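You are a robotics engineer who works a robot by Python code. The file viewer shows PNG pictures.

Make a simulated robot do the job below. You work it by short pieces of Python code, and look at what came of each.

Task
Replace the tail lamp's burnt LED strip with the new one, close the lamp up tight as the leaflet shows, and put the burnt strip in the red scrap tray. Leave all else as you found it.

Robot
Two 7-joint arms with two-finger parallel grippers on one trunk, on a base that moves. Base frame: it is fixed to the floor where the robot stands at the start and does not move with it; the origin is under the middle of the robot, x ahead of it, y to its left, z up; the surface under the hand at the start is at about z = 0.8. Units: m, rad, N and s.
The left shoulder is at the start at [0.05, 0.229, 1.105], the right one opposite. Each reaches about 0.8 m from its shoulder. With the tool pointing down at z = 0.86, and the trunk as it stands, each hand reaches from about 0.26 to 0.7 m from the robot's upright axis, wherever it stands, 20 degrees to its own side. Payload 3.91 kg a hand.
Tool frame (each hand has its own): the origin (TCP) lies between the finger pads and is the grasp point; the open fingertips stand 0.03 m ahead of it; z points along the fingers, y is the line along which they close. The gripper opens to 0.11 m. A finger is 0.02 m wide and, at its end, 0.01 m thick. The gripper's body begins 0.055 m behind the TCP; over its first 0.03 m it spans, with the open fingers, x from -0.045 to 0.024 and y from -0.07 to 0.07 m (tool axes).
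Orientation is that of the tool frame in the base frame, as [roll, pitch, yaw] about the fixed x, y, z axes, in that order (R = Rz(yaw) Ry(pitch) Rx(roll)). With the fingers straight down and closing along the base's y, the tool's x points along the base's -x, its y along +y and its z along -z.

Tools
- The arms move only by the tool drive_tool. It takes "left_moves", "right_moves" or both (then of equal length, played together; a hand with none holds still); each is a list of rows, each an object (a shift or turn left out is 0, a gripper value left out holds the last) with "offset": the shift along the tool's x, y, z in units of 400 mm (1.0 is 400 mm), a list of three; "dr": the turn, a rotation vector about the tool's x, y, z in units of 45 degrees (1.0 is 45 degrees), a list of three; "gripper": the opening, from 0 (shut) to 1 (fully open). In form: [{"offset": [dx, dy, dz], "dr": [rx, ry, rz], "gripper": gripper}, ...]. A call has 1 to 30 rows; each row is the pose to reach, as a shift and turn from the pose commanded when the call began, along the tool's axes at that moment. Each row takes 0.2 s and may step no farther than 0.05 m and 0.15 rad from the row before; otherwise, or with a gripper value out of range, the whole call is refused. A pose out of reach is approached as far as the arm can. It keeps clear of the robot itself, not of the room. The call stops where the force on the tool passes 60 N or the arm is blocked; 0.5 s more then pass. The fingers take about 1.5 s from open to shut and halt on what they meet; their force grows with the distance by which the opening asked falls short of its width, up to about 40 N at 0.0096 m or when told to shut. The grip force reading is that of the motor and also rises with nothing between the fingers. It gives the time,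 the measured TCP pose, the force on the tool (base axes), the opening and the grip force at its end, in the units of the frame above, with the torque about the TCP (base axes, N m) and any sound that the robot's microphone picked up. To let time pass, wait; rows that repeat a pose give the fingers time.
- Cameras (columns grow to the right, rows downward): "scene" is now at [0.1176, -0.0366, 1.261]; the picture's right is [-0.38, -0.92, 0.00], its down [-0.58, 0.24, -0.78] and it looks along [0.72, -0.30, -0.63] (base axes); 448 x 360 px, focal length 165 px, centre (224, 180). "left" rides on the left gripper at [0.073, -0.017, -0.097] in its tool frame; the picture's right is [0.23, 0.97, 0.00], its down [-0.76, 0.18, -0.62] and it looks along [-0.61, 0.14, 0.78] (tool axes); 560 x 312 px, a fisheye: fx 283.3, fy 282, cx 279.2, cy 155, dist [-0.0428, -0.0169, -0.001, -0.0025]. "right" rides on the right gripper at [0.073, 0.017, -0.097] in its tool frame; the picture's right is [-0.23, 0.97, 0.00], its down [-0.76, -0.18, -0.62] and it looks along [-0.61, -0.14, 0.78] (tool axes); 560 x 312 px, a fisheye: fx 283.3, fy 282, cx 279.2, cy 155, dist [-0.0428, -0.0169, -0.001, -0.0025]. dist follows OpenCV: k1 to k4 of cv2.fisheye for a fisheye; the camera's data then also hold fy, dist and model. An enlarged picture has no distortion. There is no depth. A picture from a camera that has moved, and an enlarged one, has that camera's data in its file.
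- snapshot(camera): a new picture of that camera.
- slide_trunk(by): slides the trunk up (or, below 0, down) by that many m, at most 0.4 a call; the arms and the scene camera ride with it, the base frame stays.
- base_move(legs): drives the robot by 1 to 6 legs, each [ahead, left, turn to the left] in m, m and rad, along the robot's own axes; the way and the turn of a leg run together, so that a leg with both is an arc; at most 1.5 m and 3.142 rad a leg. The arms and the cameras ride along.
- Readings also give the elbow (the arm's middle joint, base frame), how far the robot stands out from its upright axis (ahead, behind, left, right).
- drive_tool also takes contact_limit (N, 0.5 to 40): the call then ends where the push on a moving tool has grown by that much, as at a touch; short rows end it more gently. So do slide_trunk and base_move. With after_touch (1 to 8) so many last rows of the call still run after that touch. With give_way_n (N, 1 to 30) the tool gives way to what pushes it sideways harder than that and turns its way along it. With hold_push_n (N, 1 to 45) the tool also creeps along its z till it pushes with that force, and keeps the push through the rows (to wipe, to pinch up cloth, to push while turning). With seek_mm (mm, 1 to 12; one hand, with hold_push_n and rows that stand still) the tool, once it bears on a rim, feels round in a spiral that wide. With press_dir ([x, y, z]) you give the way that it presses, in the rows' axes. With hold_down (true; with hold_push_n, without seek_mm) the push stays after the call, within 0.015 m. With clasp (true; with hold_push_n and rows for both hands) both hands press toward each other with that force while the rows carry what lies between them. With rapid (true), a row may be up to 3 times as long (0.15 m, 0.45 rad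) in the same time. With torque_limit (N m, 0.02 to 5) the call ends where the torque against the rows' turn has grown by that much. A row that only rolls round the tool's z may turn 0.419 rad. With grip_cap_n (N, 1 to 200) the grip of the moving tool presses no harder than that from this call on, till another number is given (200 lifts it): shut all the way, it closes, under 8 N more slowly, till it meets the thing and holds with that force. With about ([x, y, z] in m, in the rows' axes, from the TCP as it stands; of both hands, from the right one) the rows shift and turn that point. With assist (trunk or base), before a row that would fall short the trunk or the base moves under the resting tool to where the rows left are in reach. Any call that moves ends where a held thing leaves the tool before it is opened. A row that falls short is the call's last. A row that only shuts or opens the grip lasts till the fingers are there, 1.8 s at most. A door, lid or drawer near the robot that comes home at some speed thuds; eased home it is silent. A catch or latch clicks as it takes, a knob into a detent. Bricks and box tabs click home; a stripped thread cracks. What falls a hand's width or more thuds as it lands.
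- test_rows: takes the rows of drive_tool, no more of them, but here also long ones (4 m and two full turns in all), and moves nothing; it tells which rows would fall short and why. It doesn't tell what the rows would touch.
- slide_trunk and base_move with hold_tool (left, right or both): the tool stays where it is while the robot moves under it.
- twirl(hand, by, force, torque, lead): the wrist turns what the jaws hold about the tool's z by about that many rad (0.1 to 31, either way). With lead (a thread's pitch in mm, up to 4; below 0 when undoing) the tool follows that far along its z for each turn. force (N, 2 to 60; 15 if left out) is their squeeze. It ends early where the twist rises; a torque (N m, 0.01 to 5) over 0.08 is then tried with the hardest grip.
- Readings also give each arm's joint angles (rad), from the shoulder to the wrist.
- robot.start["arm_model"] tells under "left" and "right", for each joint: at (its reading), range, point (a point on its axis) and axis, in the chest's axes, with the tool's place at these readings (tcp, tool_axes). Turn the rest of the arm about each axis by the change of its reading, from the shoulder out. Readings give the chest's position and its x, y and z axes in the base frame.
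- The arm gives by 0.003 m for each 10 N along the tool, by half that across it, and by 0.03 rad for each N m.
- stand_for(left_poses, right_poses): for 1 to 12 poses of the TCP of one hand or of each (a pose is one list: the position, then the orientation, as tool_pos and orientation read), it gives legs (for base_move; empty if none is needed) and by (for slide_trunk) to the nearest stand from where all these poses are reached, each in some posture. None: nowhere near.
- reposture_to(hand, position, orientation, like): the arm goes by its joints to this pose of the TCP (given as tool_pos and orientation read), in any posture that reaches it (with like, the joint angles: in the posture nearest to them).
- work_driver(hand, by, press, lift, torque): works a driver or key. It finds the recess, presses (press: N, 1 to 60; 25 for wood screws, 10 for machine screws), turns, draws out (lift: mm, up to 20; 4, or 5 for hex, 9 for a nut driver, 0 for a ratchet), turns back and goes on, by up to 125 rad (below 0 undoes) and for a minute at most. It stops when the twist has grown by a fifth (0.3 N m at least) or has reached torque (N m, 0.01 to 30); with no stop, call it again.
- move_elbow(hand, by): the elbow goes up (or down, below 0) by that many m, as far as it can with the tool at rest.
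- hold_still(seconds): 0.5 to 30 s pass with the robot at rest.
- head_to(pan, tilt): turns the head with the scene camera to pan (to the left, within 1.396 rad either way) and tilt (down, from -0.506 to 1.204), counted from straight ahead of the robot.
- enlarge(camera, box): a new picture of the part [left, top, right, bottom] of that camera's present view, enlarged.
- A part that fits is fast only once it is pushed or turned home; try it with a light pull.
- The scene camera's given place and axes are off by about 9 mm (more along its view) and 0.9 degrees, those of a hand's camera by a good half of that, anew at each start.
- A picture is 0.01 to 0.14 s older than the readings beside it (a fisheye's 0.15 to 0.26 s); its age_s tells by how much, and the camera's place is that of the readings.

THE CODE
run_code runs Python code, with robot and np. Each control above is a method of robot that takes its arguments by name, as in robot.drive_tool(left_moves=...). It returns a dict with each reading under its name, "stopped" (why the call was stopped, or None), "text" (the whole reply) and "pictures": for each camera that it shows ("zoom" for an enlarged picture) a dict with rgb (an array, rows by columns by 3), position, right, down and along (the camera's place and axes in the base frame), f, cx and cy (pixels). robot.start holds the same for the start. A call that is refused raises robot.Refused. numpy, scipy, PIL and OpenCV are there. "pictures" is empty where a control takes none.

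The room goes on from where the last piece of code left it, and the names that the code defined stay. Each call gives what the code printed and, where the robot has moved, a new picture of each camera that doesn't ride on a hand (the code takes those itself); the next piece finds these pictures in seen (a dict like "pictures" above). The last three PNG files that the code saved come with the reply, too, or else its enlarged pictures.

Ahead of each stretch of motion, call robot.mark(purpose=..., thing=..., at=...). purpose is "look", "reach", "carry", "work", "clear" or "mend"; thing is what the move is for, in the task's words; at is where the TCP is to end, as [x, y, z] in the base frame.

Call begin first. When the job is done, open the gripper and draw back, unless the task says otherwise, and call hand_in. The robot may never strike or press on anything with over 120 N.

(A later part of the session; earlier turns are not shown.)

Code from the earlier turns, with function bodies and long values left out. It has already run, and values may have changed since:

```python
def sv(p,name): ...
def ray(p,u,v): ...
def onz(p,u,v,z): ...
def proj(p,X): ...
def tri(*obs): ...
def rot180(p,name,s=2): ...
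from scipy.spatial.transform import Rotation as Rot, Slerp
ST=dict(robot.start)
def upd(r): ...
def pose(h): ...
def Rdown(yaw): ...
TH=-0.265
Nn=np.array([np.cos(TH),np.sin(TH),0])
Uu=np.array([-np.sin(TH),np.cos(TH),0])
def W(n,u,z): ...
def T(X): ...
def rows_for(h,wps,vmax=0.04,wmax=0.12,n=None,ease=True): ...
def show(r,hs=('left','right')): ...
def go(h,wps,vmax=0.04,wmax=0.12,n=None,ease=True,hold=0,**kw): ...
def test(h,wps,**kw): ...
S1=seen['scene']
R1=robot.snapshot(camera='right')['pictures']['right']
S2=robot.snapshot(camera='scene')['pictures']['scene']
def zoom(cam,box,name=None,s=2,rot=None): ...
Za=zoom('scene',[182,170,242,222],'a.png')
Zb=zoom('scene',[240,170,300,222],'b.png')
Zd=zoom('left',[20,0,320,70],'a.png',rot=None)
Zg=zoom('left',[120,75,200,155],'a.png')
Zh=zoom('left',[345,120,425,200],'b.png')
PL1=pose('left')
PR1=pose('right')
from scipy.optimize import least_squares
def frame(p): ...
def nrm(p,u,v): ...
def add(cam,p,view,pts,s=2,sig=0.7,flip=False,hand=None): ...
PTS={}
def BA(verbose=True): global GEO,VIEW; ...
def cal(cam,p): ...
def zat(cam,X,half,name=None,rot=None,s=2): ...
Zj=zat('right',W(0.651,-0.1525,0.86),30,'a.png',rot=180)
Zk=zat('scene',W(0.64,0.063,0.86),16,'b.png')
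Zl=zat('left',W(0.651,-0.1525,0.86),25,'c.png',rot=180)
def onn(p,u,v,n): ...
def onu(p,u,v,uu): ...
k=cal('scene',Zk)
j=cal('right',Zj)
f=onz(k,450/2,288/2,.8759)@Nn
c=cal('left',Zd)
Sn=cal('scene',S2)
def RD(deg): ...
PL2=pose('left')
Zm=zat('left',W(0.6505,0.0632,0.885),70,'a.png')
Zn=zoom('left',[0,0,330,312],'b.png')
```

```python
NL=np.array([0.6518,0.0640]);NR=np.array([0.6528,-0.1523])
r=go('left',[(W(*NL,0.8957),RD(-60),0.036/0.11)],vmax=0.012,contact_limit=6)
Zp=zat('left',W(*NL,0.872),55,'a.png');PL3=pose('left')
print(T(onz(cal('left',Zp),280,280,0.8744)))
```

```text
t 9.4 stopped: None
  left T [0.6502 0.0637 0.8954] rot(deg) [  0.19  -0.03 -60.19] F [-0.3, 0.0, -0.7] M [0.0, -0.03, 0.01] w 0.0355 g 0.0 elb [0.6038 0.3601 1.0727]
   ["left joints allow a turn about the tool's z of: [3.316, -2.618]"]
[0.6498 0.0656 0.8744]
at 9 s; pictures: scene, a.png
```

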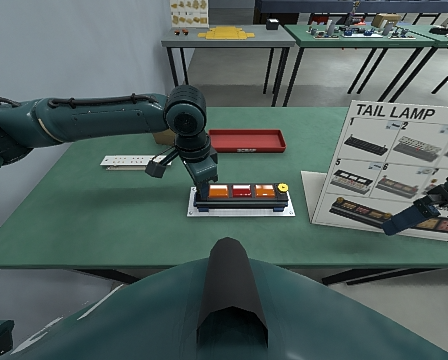

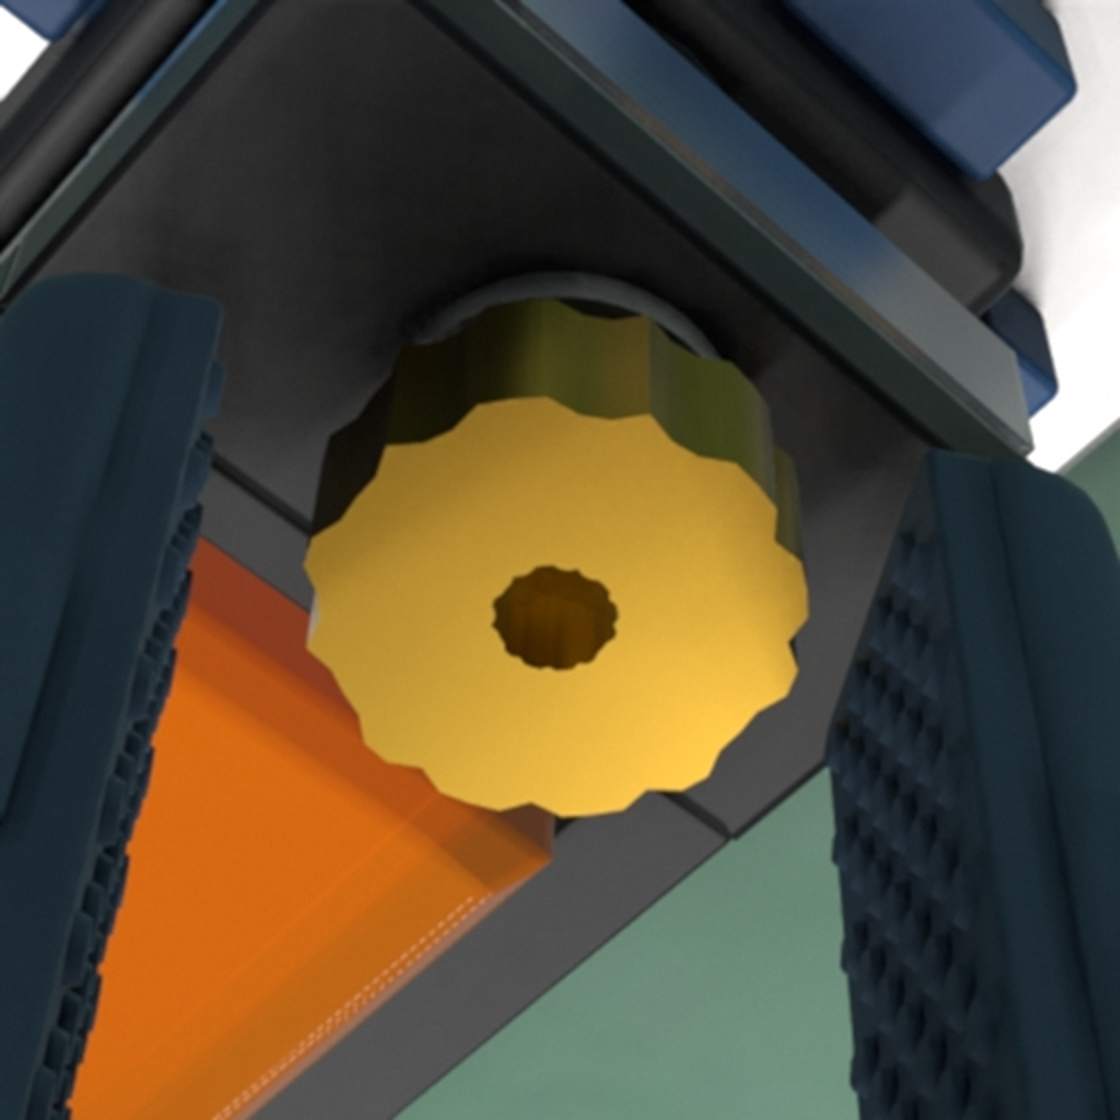

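```python
X=onz(cal('left',Zp),555/2,617/2,0.8744);print(T(X),PL3[1].inv().apply(X-PL3[0]))
for u,v in((309,590),(808,600)):print(PL3[1].inv().apply(onz(cal('left',Zp),u/2,v/2,0.8744)-PL3[0]))
for u,v in((220,305),(930,452),(828,752)):print('tip',PL3[1].inv().apply(onz(cal('left',Zp),u/2,v/2,PL3[0][2]-0.03)-PL3[0]))
```

```text
[0.6519 0.0628 0.8744] [-0.0017  0.001   0.021 ]
[-0.0029 -0.0116  0.021 ]
[0.0023 0.0134 0.021 ]
tip [ 0.0071 -0.0186  0.03  ]
tip [0.0071 0.0192 0.0301]
tip [-0.0135  0.0193  0.03  ]
at 9 s; pictures: none, as the robot has not moved
```

```python
for P_,Z_ in((PL1,Zg),(PL1,Zh),(PL2,Zm),(PL3,Zp)):
    print(P_[1].inv().apply(Z_['position']-P_[0]),(P_[1].inv()*Rot.from_matrix(frame(Z_))).as_rotvec(),Z_['f'],Z_['cx'],Z_['cy'])
for P_,Z_,pts in((PL1,Zg,((655,340),(669,696))),(PL1,Zh,((298,226),(130,540))),(PL2,Zm,((243,466),(920,607),(838,830))),(PL3,Zp,((220,305),(930,452),(828,752)))):
    print([P_[1].inv().apply(onz(cal('left',Z_),u/2,v/2,P_[0][2]-0.03)-P_[0]) for u,v in pts])
p=robot.snapshot(camera='left');print(p['text'])
```

```text
[ 0.0738 -0.0171 -0.0987] [-0.5653 -0.4486  1.288 ] 1472.7 983.8 528.4
[ 0.0738 -0.0171 -0.0987] [-0.5653 -0.4486  1.288 ] 1627.8 -386.4 246.7
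[ 0.0734 -0.0171 -0.0985] [-0.5672 -0.45    1.2863] 1040.7 331.0 433.2
[ 0.0724 -0.0169 -0.0992] [-0.5671 -0.4518  1.2851] 1372.4 338.4 405.2
[array([ 0.0096, -0.056 ,  0.03  ]), array([-0.0097, -0.056 ,  0.03  ])]
[array([0.0095, 0.056 , 0.03  ]), array([-0.0098,  0.056 ,  0.03  ])]
[array([ 0.0088, -0.0235,  0.0299]), array([0.0088, 0.0237, 0.0301]), array([-0.0115,  0.0238,  0.0301])]
[array([ 0.0071, -0.0186,  0.03  ]), array([0.0071, 0.0192, 0.0301]), array([-0.0135,  0.0193,  0.03  ])]
taken
at 9 s; pictures: none, as the robot has not moved
```

```python
def tc(cam,P_,Z_):
    q=cal(cam,Z_);return P_[1].inv().apply(q['position']-P_[0]),(P_[1].inv()*Rot.from_matrix(frame(q)))
TC={'left':tc('left',PL1,Zg),'right':tc('right',PR1,R1)}
print(TC['left'][0],TC['right'][0])
def hcam(h,P_,Z_):
    q=dict(Z_);q['position']=P_[0]+P_[1].apply(TC[h][0]);q['right'],q['down'],q['along']=(P_[1]*TC[h][1]).as_matrix().T;return q
def pnp(h,P_,obs,sp=0.003,sr=0.002):
    # obs: (pic,X,u,v) in 2x px; returns tool pose
    def mk(x):return (P_[0]+x[:3],Rot.from_rotvec(x[3:])*P_[1])
    def f(x):
        o=[(proj(hcam(h,mk(x),Z_),X)-[u/2,v/2])/max(0.7,Z_['f']*0.001) for Z_,X,u,v in obs];return np.concatenate(o+[x[:3]/sp,x[3:]/sr])
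    s=least_squares(f,np.zeros(6),x_scale=1e-3);print('pnp d(T)',T(s.x[:3]),'rot',s.x[3:],'res',np.round(s.fun[:-6],1));return mk(s.x)
a=pnp('left',PL2,[(Zm,PTS[k_],u,v) for k_,(u,v) in dict(nutL=(597,521),bFL=(453,68),bBL=(939,501),rBL=(1094,238)).items()]+[(Zn,PTS[k_],u,v) for k_,(u,v) in dict(rFL=(542,405),hR=(799,491),rFR=(391,604)).items()]);print(T(a[0]))
Zq=zoom('left',[130,0,430,200],'a.png')
Zr_=zat('scene',W(0.6505,0.0632,0.885),30,'b.png')
print(T(onz(hcam('left',PL3,Zp),555/2,617/2,0.8744)))
```

```text
[ 0.0796 -0.0128 -0.0947] [ 0.0748  0.021  -0.1029]
pnp d(T) [ 0.0004 -0.0011  0.0005] rot [-0.0004  0.0001 -0.0002] res [-0.1 -0.6  0.2  0.8 -0.1 -0.3  0.2 -0.  -0.5  0.9  0.7 -0.2 -1.9 -0. ]
[0.6495 0.0627 0.9249]
[0.6505 0.0647 0.8744]
at 9 s; pictures: a.png, b.png
```

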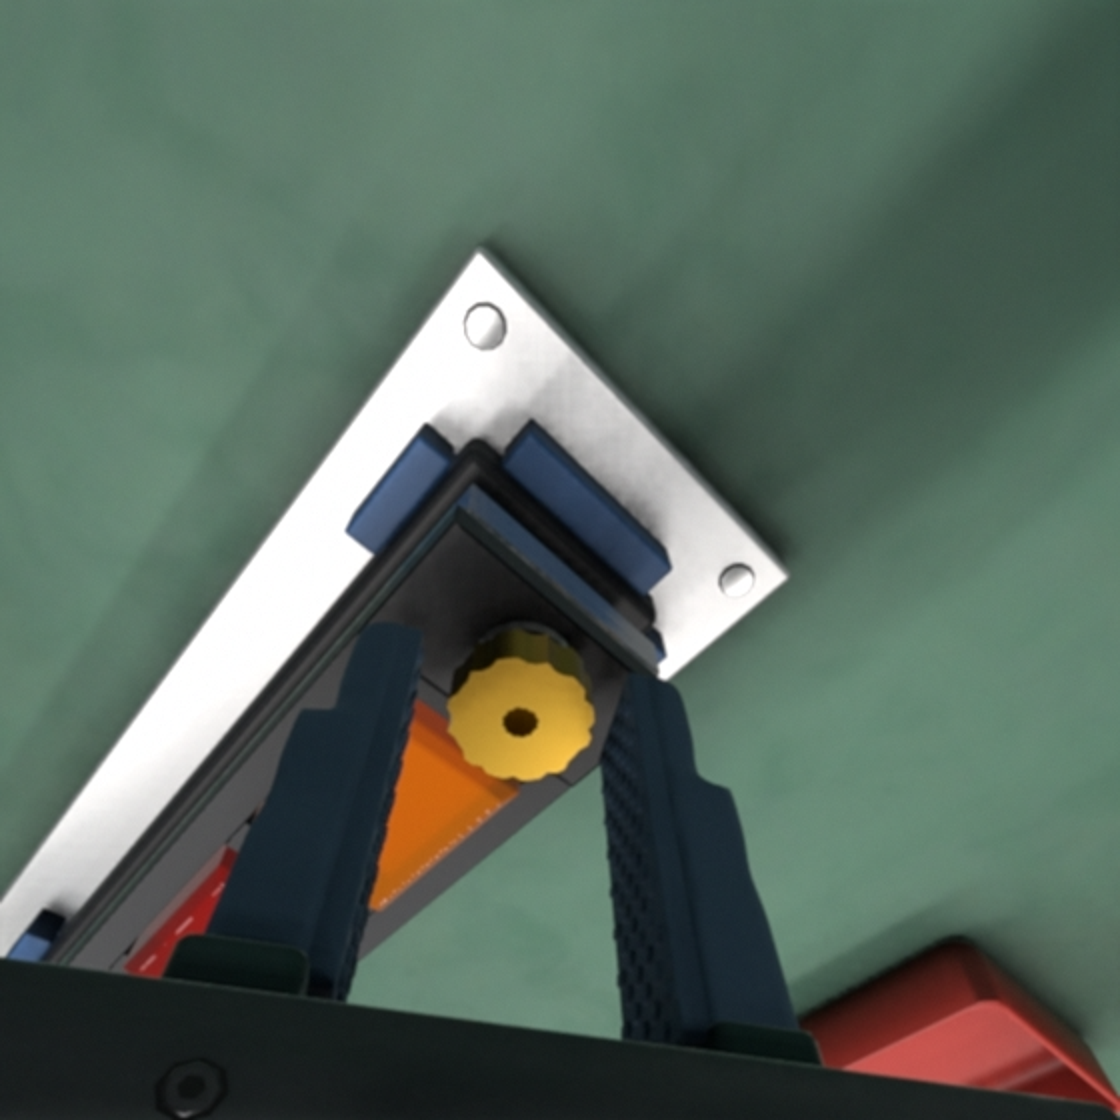

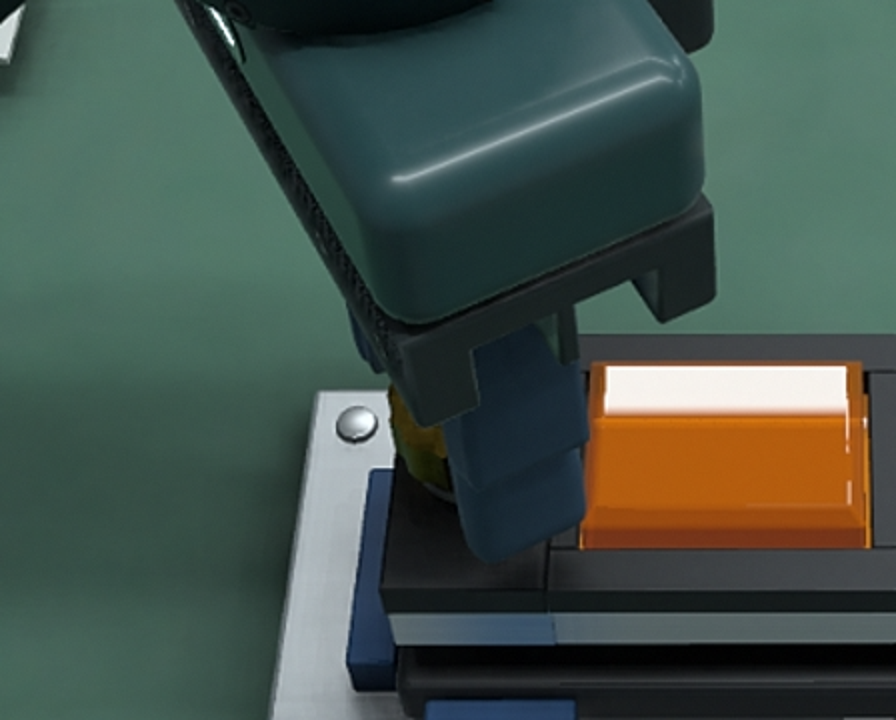

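```python
a=pnp('left',PL3,[(Zp,PTS['nutL'],555,617)]+[(Zq,PTS[k_],u,v) for k_,(u,v) in dict(rFL=(485,325),rBL=(737,580),pFL=(479,249),pBL=(789,576),bFL=(454,519),nutL=(520,721)).items()]);print(T(a[0]),a[1].inv().apply(PTS['nutL']-a[0]))
```

```text
pnp d(T) [ 0.0013 -0.001   0.0001] rot [0.0009 0.0002 0.0008] res [-0.5 -0.4  0.2  0.9 -0.1 -0.3 -0.2 -0.8  0.6 -0.9  0.7  1.2 -0.2  0.5]
[0.6515 0.0627 0.8955] [0.0006 0.0007 0.0212]
at 9 s; pictures: none, as the robot has not moved
```

```python
robot.mark(purpose='work',thing='left thumb nut',at=list(W(*NL,0.897)))
r=upd(robot.twirl(hand='left',by=-6.28,force=20,torque=0.8,lead=-1.0));show(r,('left',));print(ST['left_joint angles'])
PL4=pose('left');Zq2=zoom('left',[130,0,430,200],'a.png');Zp2=zat('left',W(*NL,0.872),55,'b.png');Zs=zat('scene',W(0.6505,0.0632,0.875),25,'c.png')
```

```text
t 42.1 stopped: None
  left T [0.651  0.0627 0.8973] rot(deg) [ -0.19   0.2  -60.02] F [-0.6, -0.2, -0.3] M [0.0, 0.0, -0.01] w 0.0395 g 0.0 elb [0.6026 0.3583 1.037 ]
   ['fingers rolled: -6.283', 'strokes: 4']
[1.323, 0.483, -1.356, 1.983, 1.412, -1.742, 0.415]
at 42 s; pictures: scene, a.png, b.png, c.png
```

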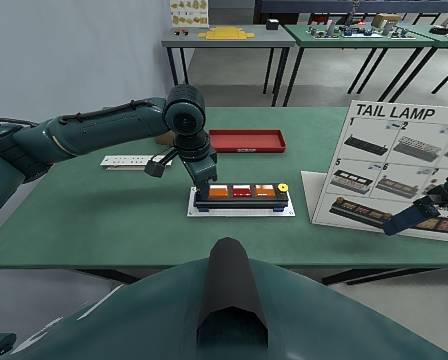

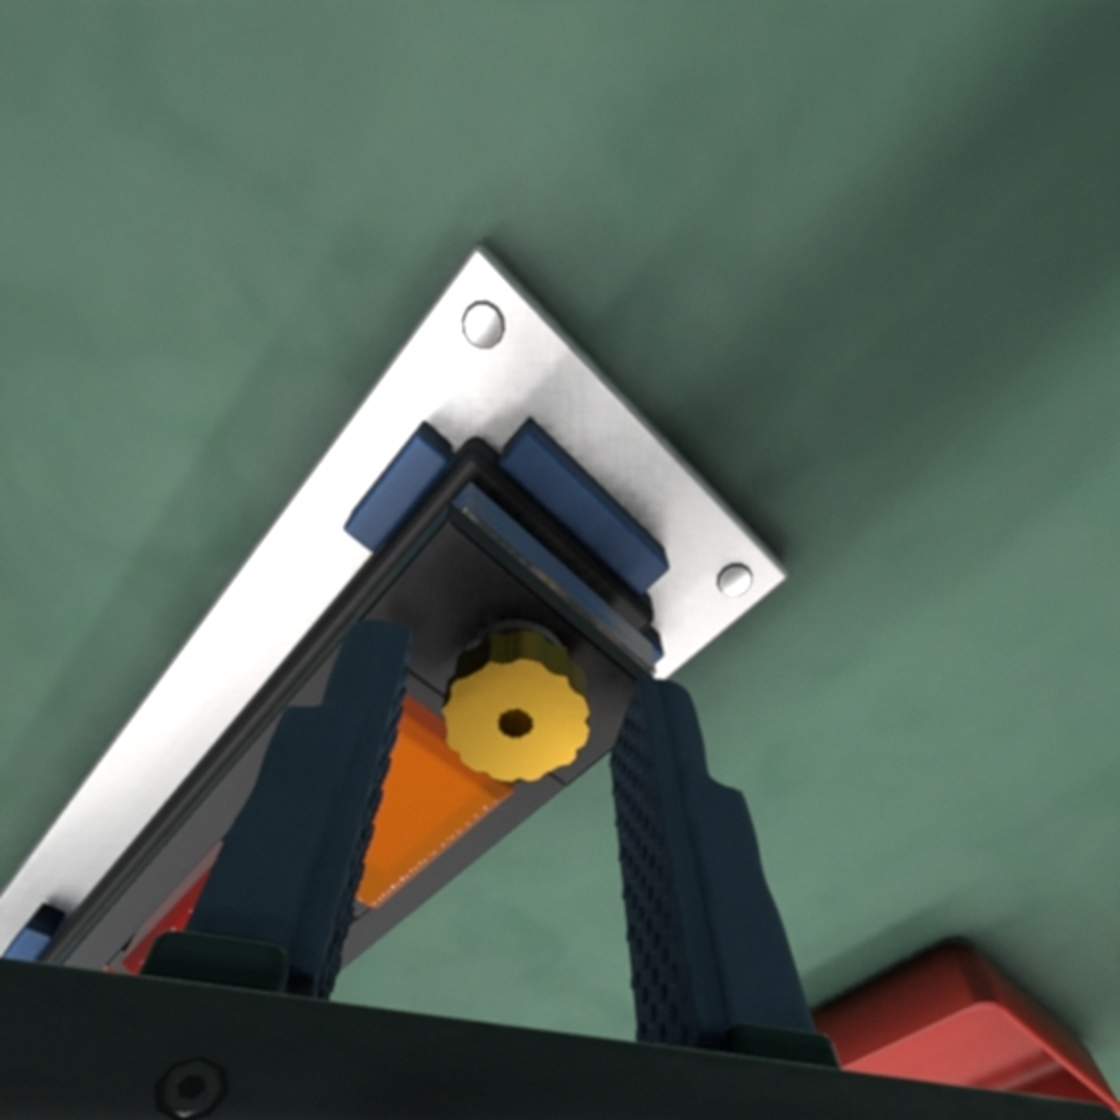

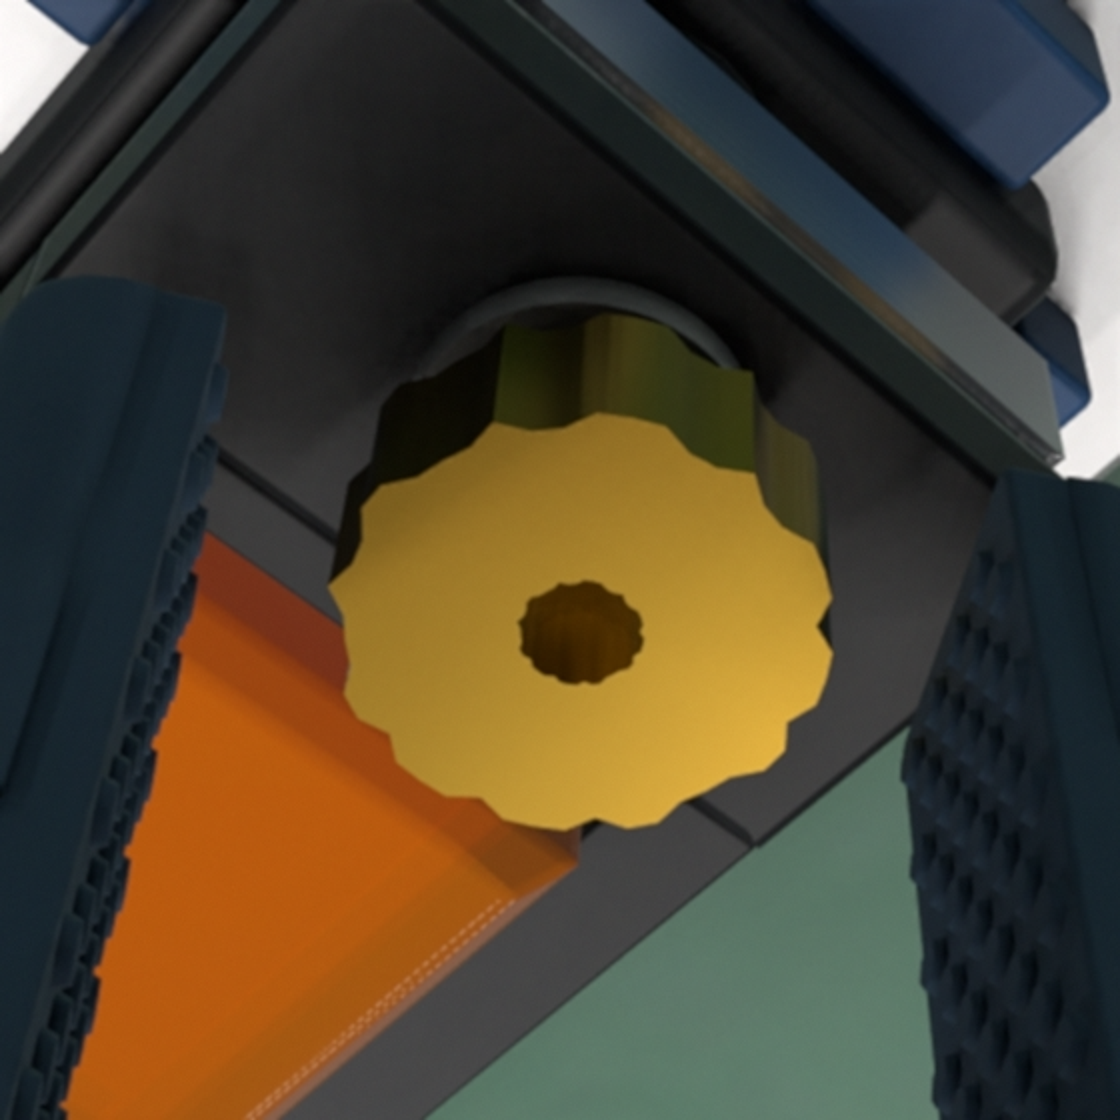

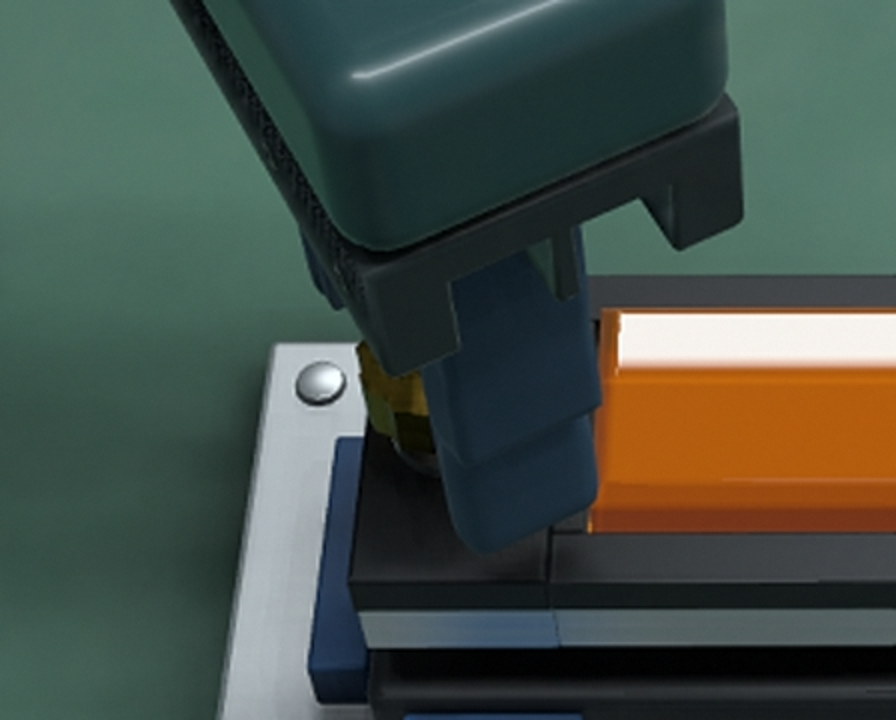

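```python
r=upd(robot.twirl(hand='left',by=-31,force=15,torque=0.5,lead=-1.0));show(r,('left',));print(ST['left_joint angles'])
PL5=pose('left');Zq3=zoom('left',[130,0,430,200],'a.png');Zp3=zoom('left',[225,73,335,183],'b.png');Zs=zat('scene',W(0.6505,0.0632,0.875),25,'c.png')
```

```text
t 105.8 stopped: None
  left T [0.6506 0.0653 0.8993] rot(deg) [-0.8   0.29 70.91] F [-0.4, -0.3, 0.2] M [0.0, -0.01, -0.01] w 0.0375 g 0.1 elb [0.5802 0.3283 0.962 ]
   ['fingers rolled: -14.835', 'strokes: 6']
[1.04, 0.387, -1.042, 1.997, 1.206, -2.012, 2.627]
at 106 s; pictures: scene, a.png, b.png, c.png
```

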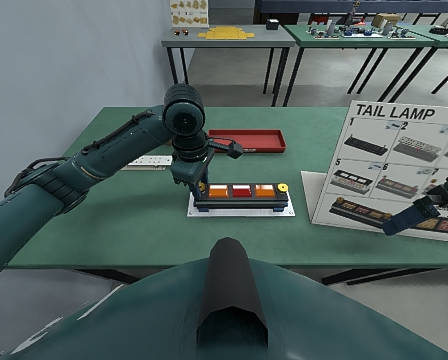

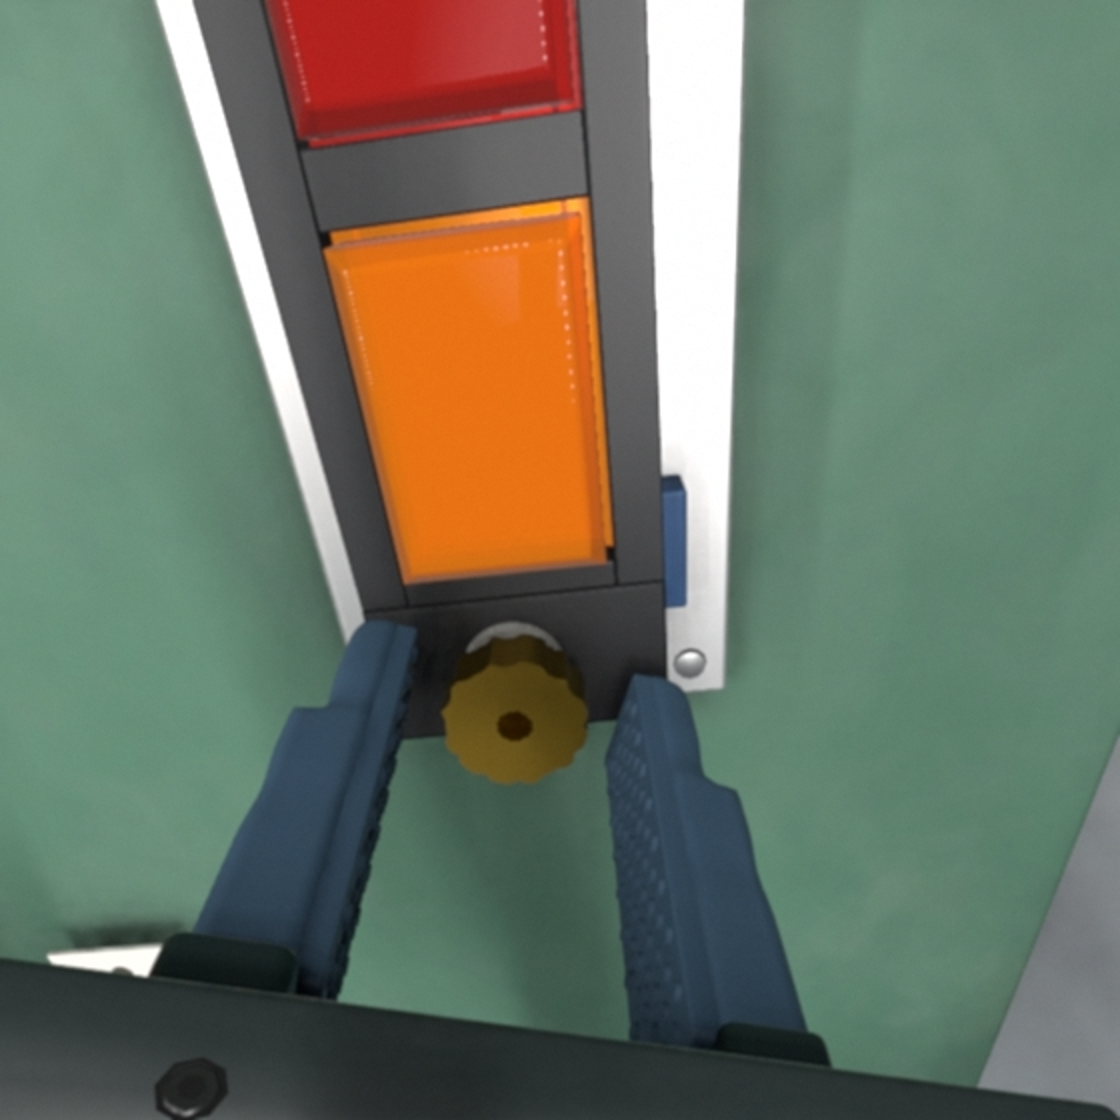

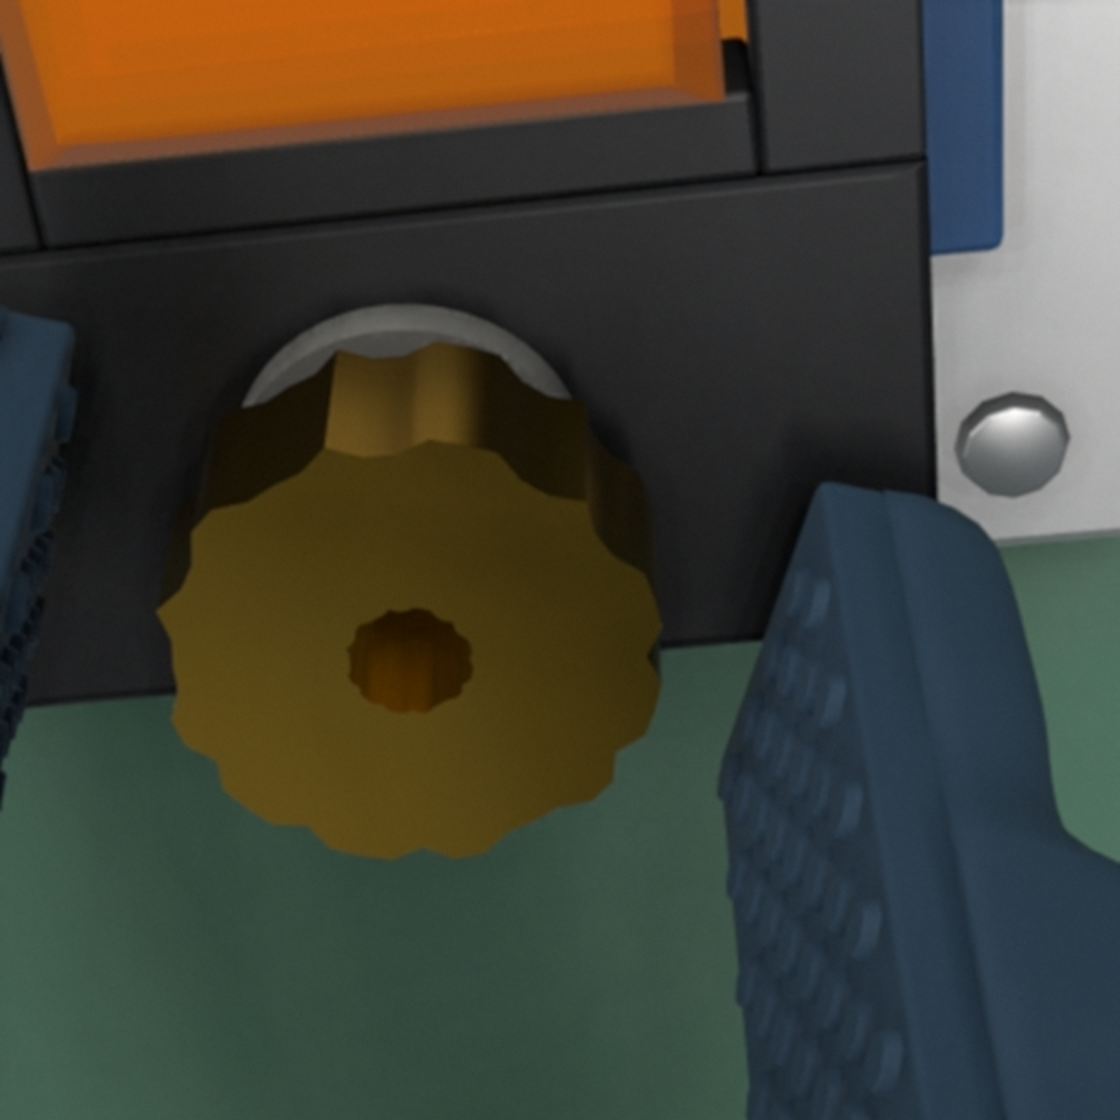

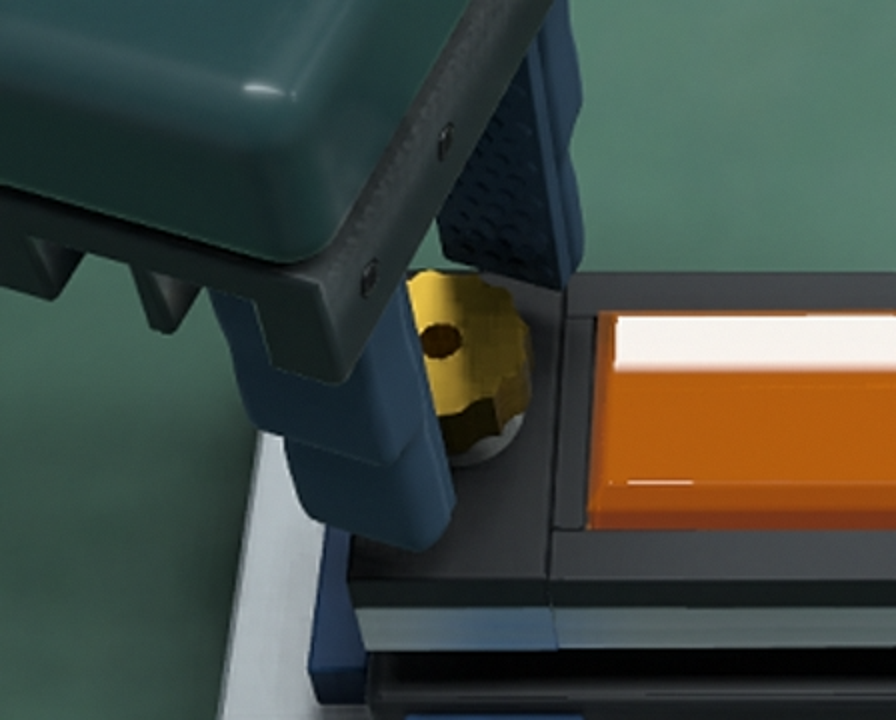

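```python
print(r['text'])
a=pnp('left',PL5,[(Zp3,PTS['rBL'],1012,443),(Zq3,PTS['pBL'],723,688),(Zq3,PTS['sFR'],48,954)]);print(T(a[0]))
h=hcam('left',a,Zp3);s_=cal('scene',Zs)
X,e=tri((h,410/2,660/2),(s_,440/2,341/2));print(T(X),e)
print(T(onu(s_,440/2,341/2,0.0637)),T(onn(s_,440/2,341/2,0.6518)))
```

```text
t: 105.8
left_tool_pos: [0.645, -0.1074, 0.8993]
left_orientation: [-3.131, -0.009, -2.169]
left_ft_force: [-0.4, -0.3, 0.2]
left_mean force: [-0.19, -0.08, -0.09]
left_wrist_torque: [0.0, -0.01, -0.01]
left_width: 0.0375
left_grasp_force: 0.1
left_joint angles: [1.04, 0.387, -1.042, 1.997, 1.206, -2.012, 2.627]
left_elbow: [0.6459, 0.1649, 0.962]
right_tool_pos: [0.4036, -0.4635, 0.9749]
right_orientation: [-3.141, -0.001, 2.877]
right_ft_force: [-0.2, 0.5, 0.1]
right_mean force: [0.11, 0.09, 0.05]
right_wrist_torque: [0.01, 0.0, -0.04]
right_width: 0.1099
right_grasp_force: 0.0
right_joint angles: [0.609, 2.0, -0.482, 2.51, 1.916, -1.389, 0.679]
right_elbow: [0.1251, -0.5658, 1.2138]
trunk travel left (down, up): [-0.323, 0.18]
robot x, y, heading: [0.2656, -0.068, -0.266]
stands out: [0.437, 0.295, 0.397, 0.588]
chest position: [0.2662, -0.0698, 1.1029]
chest axes: [[0.965, -0.2622, 0.0], [0.2622, 0.965, 0.0], [0.0, 0.0, 1.0]]
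head pan, tilt: [0.002, 0.901]
fingers rolled: -14.835
strokes: 6
pnp d(T) [ 0.0656  0.0624 -0.0949] rot [ 0.0183 -0.0475  0.139 ] res [ 16.  -24.4 -71.2   6.5  57.5  56.1]
[0.7162 0.1277 0.8044]
[0.7053 0.085  0.8213] [array([ 153.1, -197.8]), array([-28.8, -33.8])]
[0.65   0.0637 0.8794] [0.6518 0.0641 0.8769]
at 106 s; pictures: none, as the robot has not moved
```

```python
a=pnp('left',PL5,[(Zp3,PTS['rFL'],1012,443),(Zq3,PTS['pFL'],723,688),(Zq3,PTS['sFR'],48,954)]);print(T(a[0]))
X,e=tri((hcam('left',a,Zp3),410/2,660/2),(s_,440/2,341/2));print(T(X),e)
r=upd(robot.move_elbow(hand='left',by=0.12));show(r,('left',));print(ST['left_joint angles'])
r=upd(robot.twirl(hand='left',by=-15,force=15,torque=0.5,lead=-1.0));show(r,('left',));print(ST['left_joint angles'])
PL6=pose('left');Zq4=zoom('left',[130,0,430,200],'a.png');Zp4=zoom('left',[210,73,320,183],'b.png');Zs=zat('scene',W(0.6505,0.0632,0.875),25,'c.png')
```

```text
pnp d(T) [-0.0052  0.0218 -0.0361] rot [ 0.0022 -0.0122  0.0296] res [-5.1 -6.2  2.4  0.9  9.4 13.2]
[0.6455 0.0871 0.8632]
[0.6426 0.0604 0.8859] [array([-23.7,  38.9]), array([6.9, 8. ])]
t 107.2 stopped: None
  left T [0.6506 0.0654 0.8994] rot(deg) [-0.8   0.29 70.91] F [1.1, 0.8, 0.6] M [-0.02, 0.01, 0.02] w 0.0375 g 0.1 elb [0.604  0.363  1.0842]
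[1.51, 0.51, -1.55, 1.997, 1.511, -1.573, 2.724]
t 175.9 stopped: None
  left T [0.6506 0.0639 0.9008] rot(deg) [-0.44  0.56 61.17] F [0.3, -0.2, 0.4] M [0.0, -0.01, -0.01] w 0.0373 g 0.2 elb [0.5907 0.3473 0.9995]
   ['fingers rolled: -12.392', 'strokes: 7']
[1.182, 0.447, -1.19, 1.99, 1.325, -1.881, 2.503]
at 176 s; pictures: scene, a.png, b.png, c.png
```

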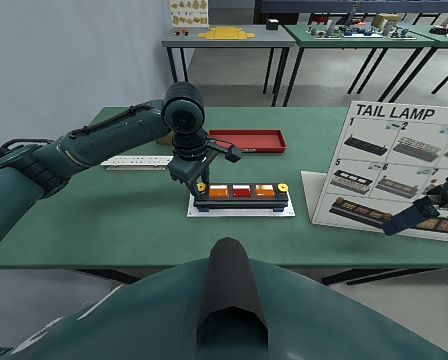

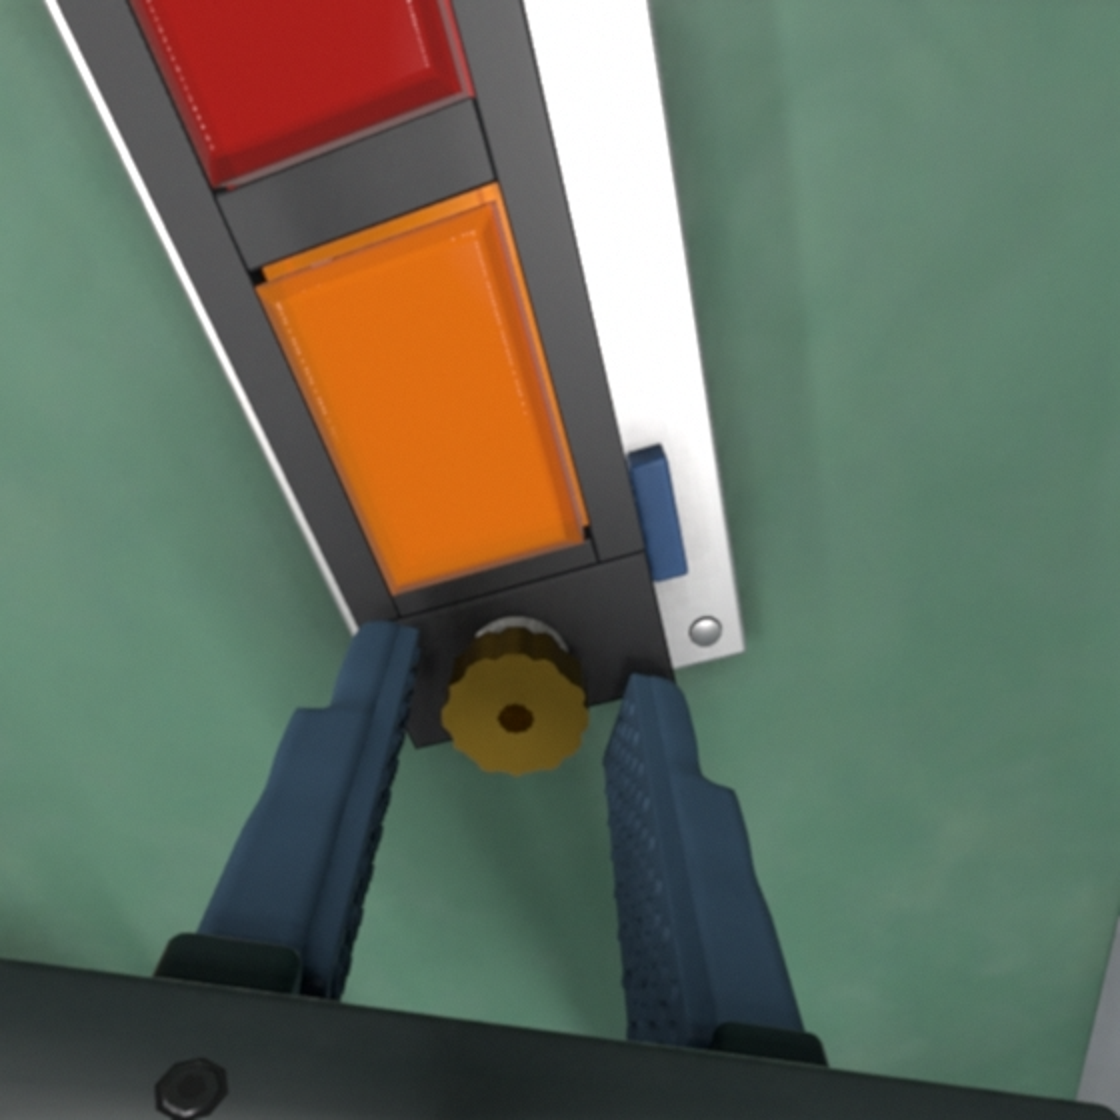

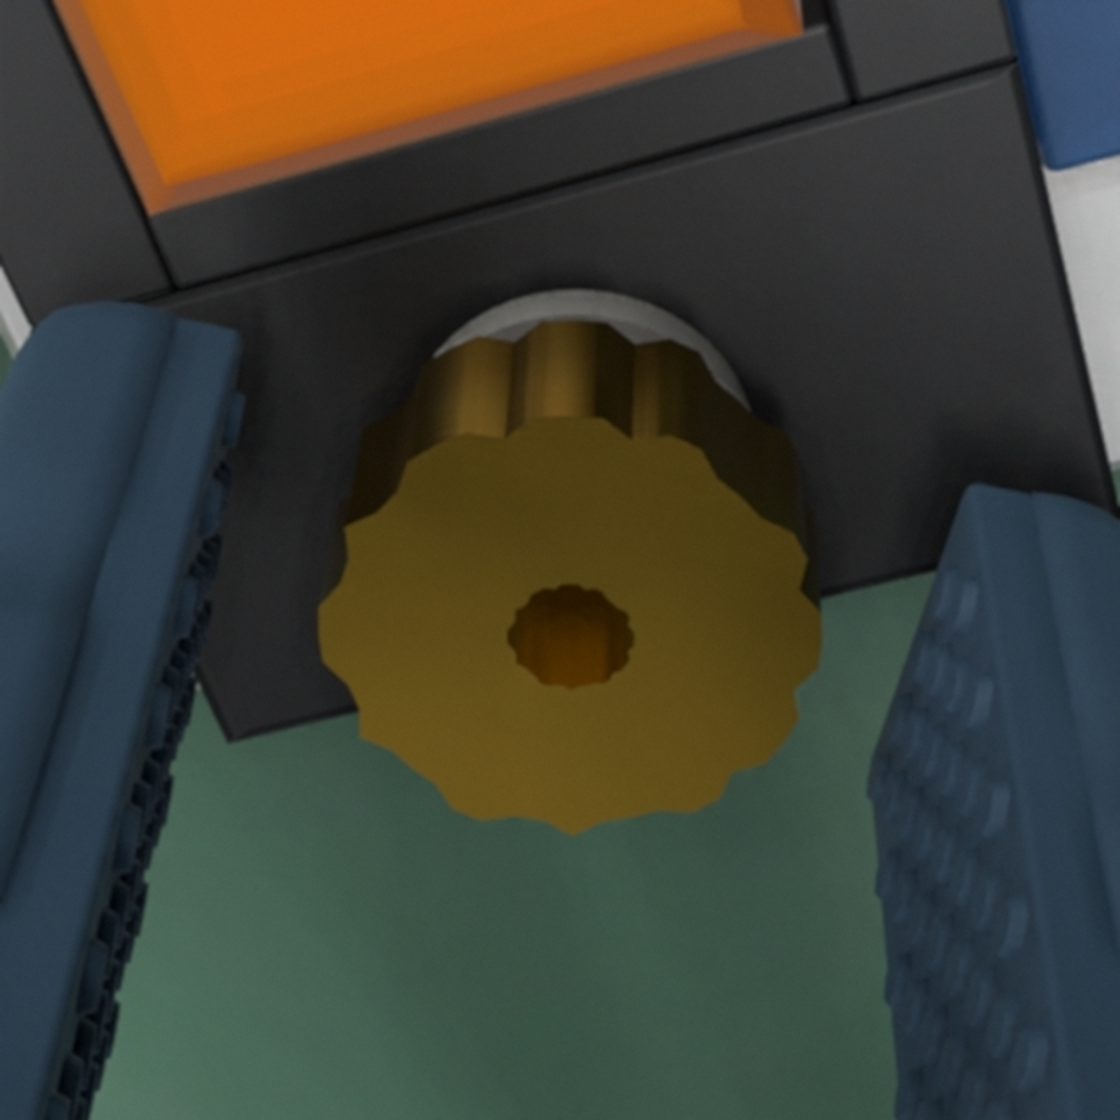

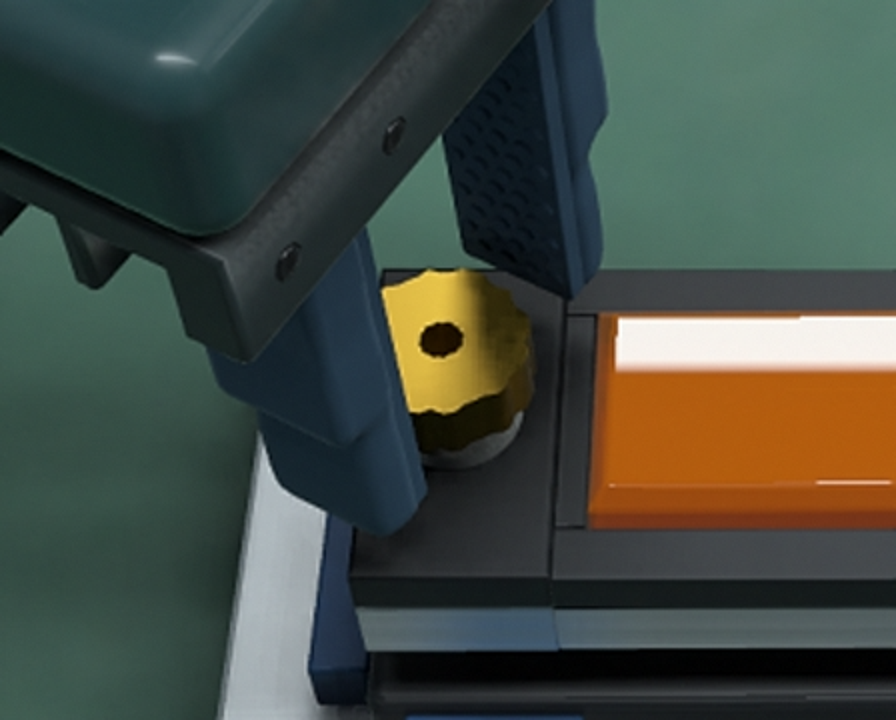

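```python
print(Zs['f'],Zs['cx'],Zs['cy'],Zs['position'],Zk['position'])
Zt=zat('right',W(0.651,0.064,0.865),12,'a.png',rot=180);print(Zt['f'])
Zu=zat('scene',W(0.64,0.063,0.86),16,'b.png');print(Zu['f'],Zu['cx'],Zu['cy'],Zk['cx'],Zk['cy'])
Zv=zat('scene',W(0.64,-0.152,0.86),16,'c.png')
```

```text
1476.3 430.1 108.3 [ 0.3735 -0.1004  1.2394] [ 0.3735 -0.1004  1.2391]
1676.2
2306.7 546.0 -23.0 542.5 -13.8
at 176 s; pictures: a.png, b.png, c.png
```

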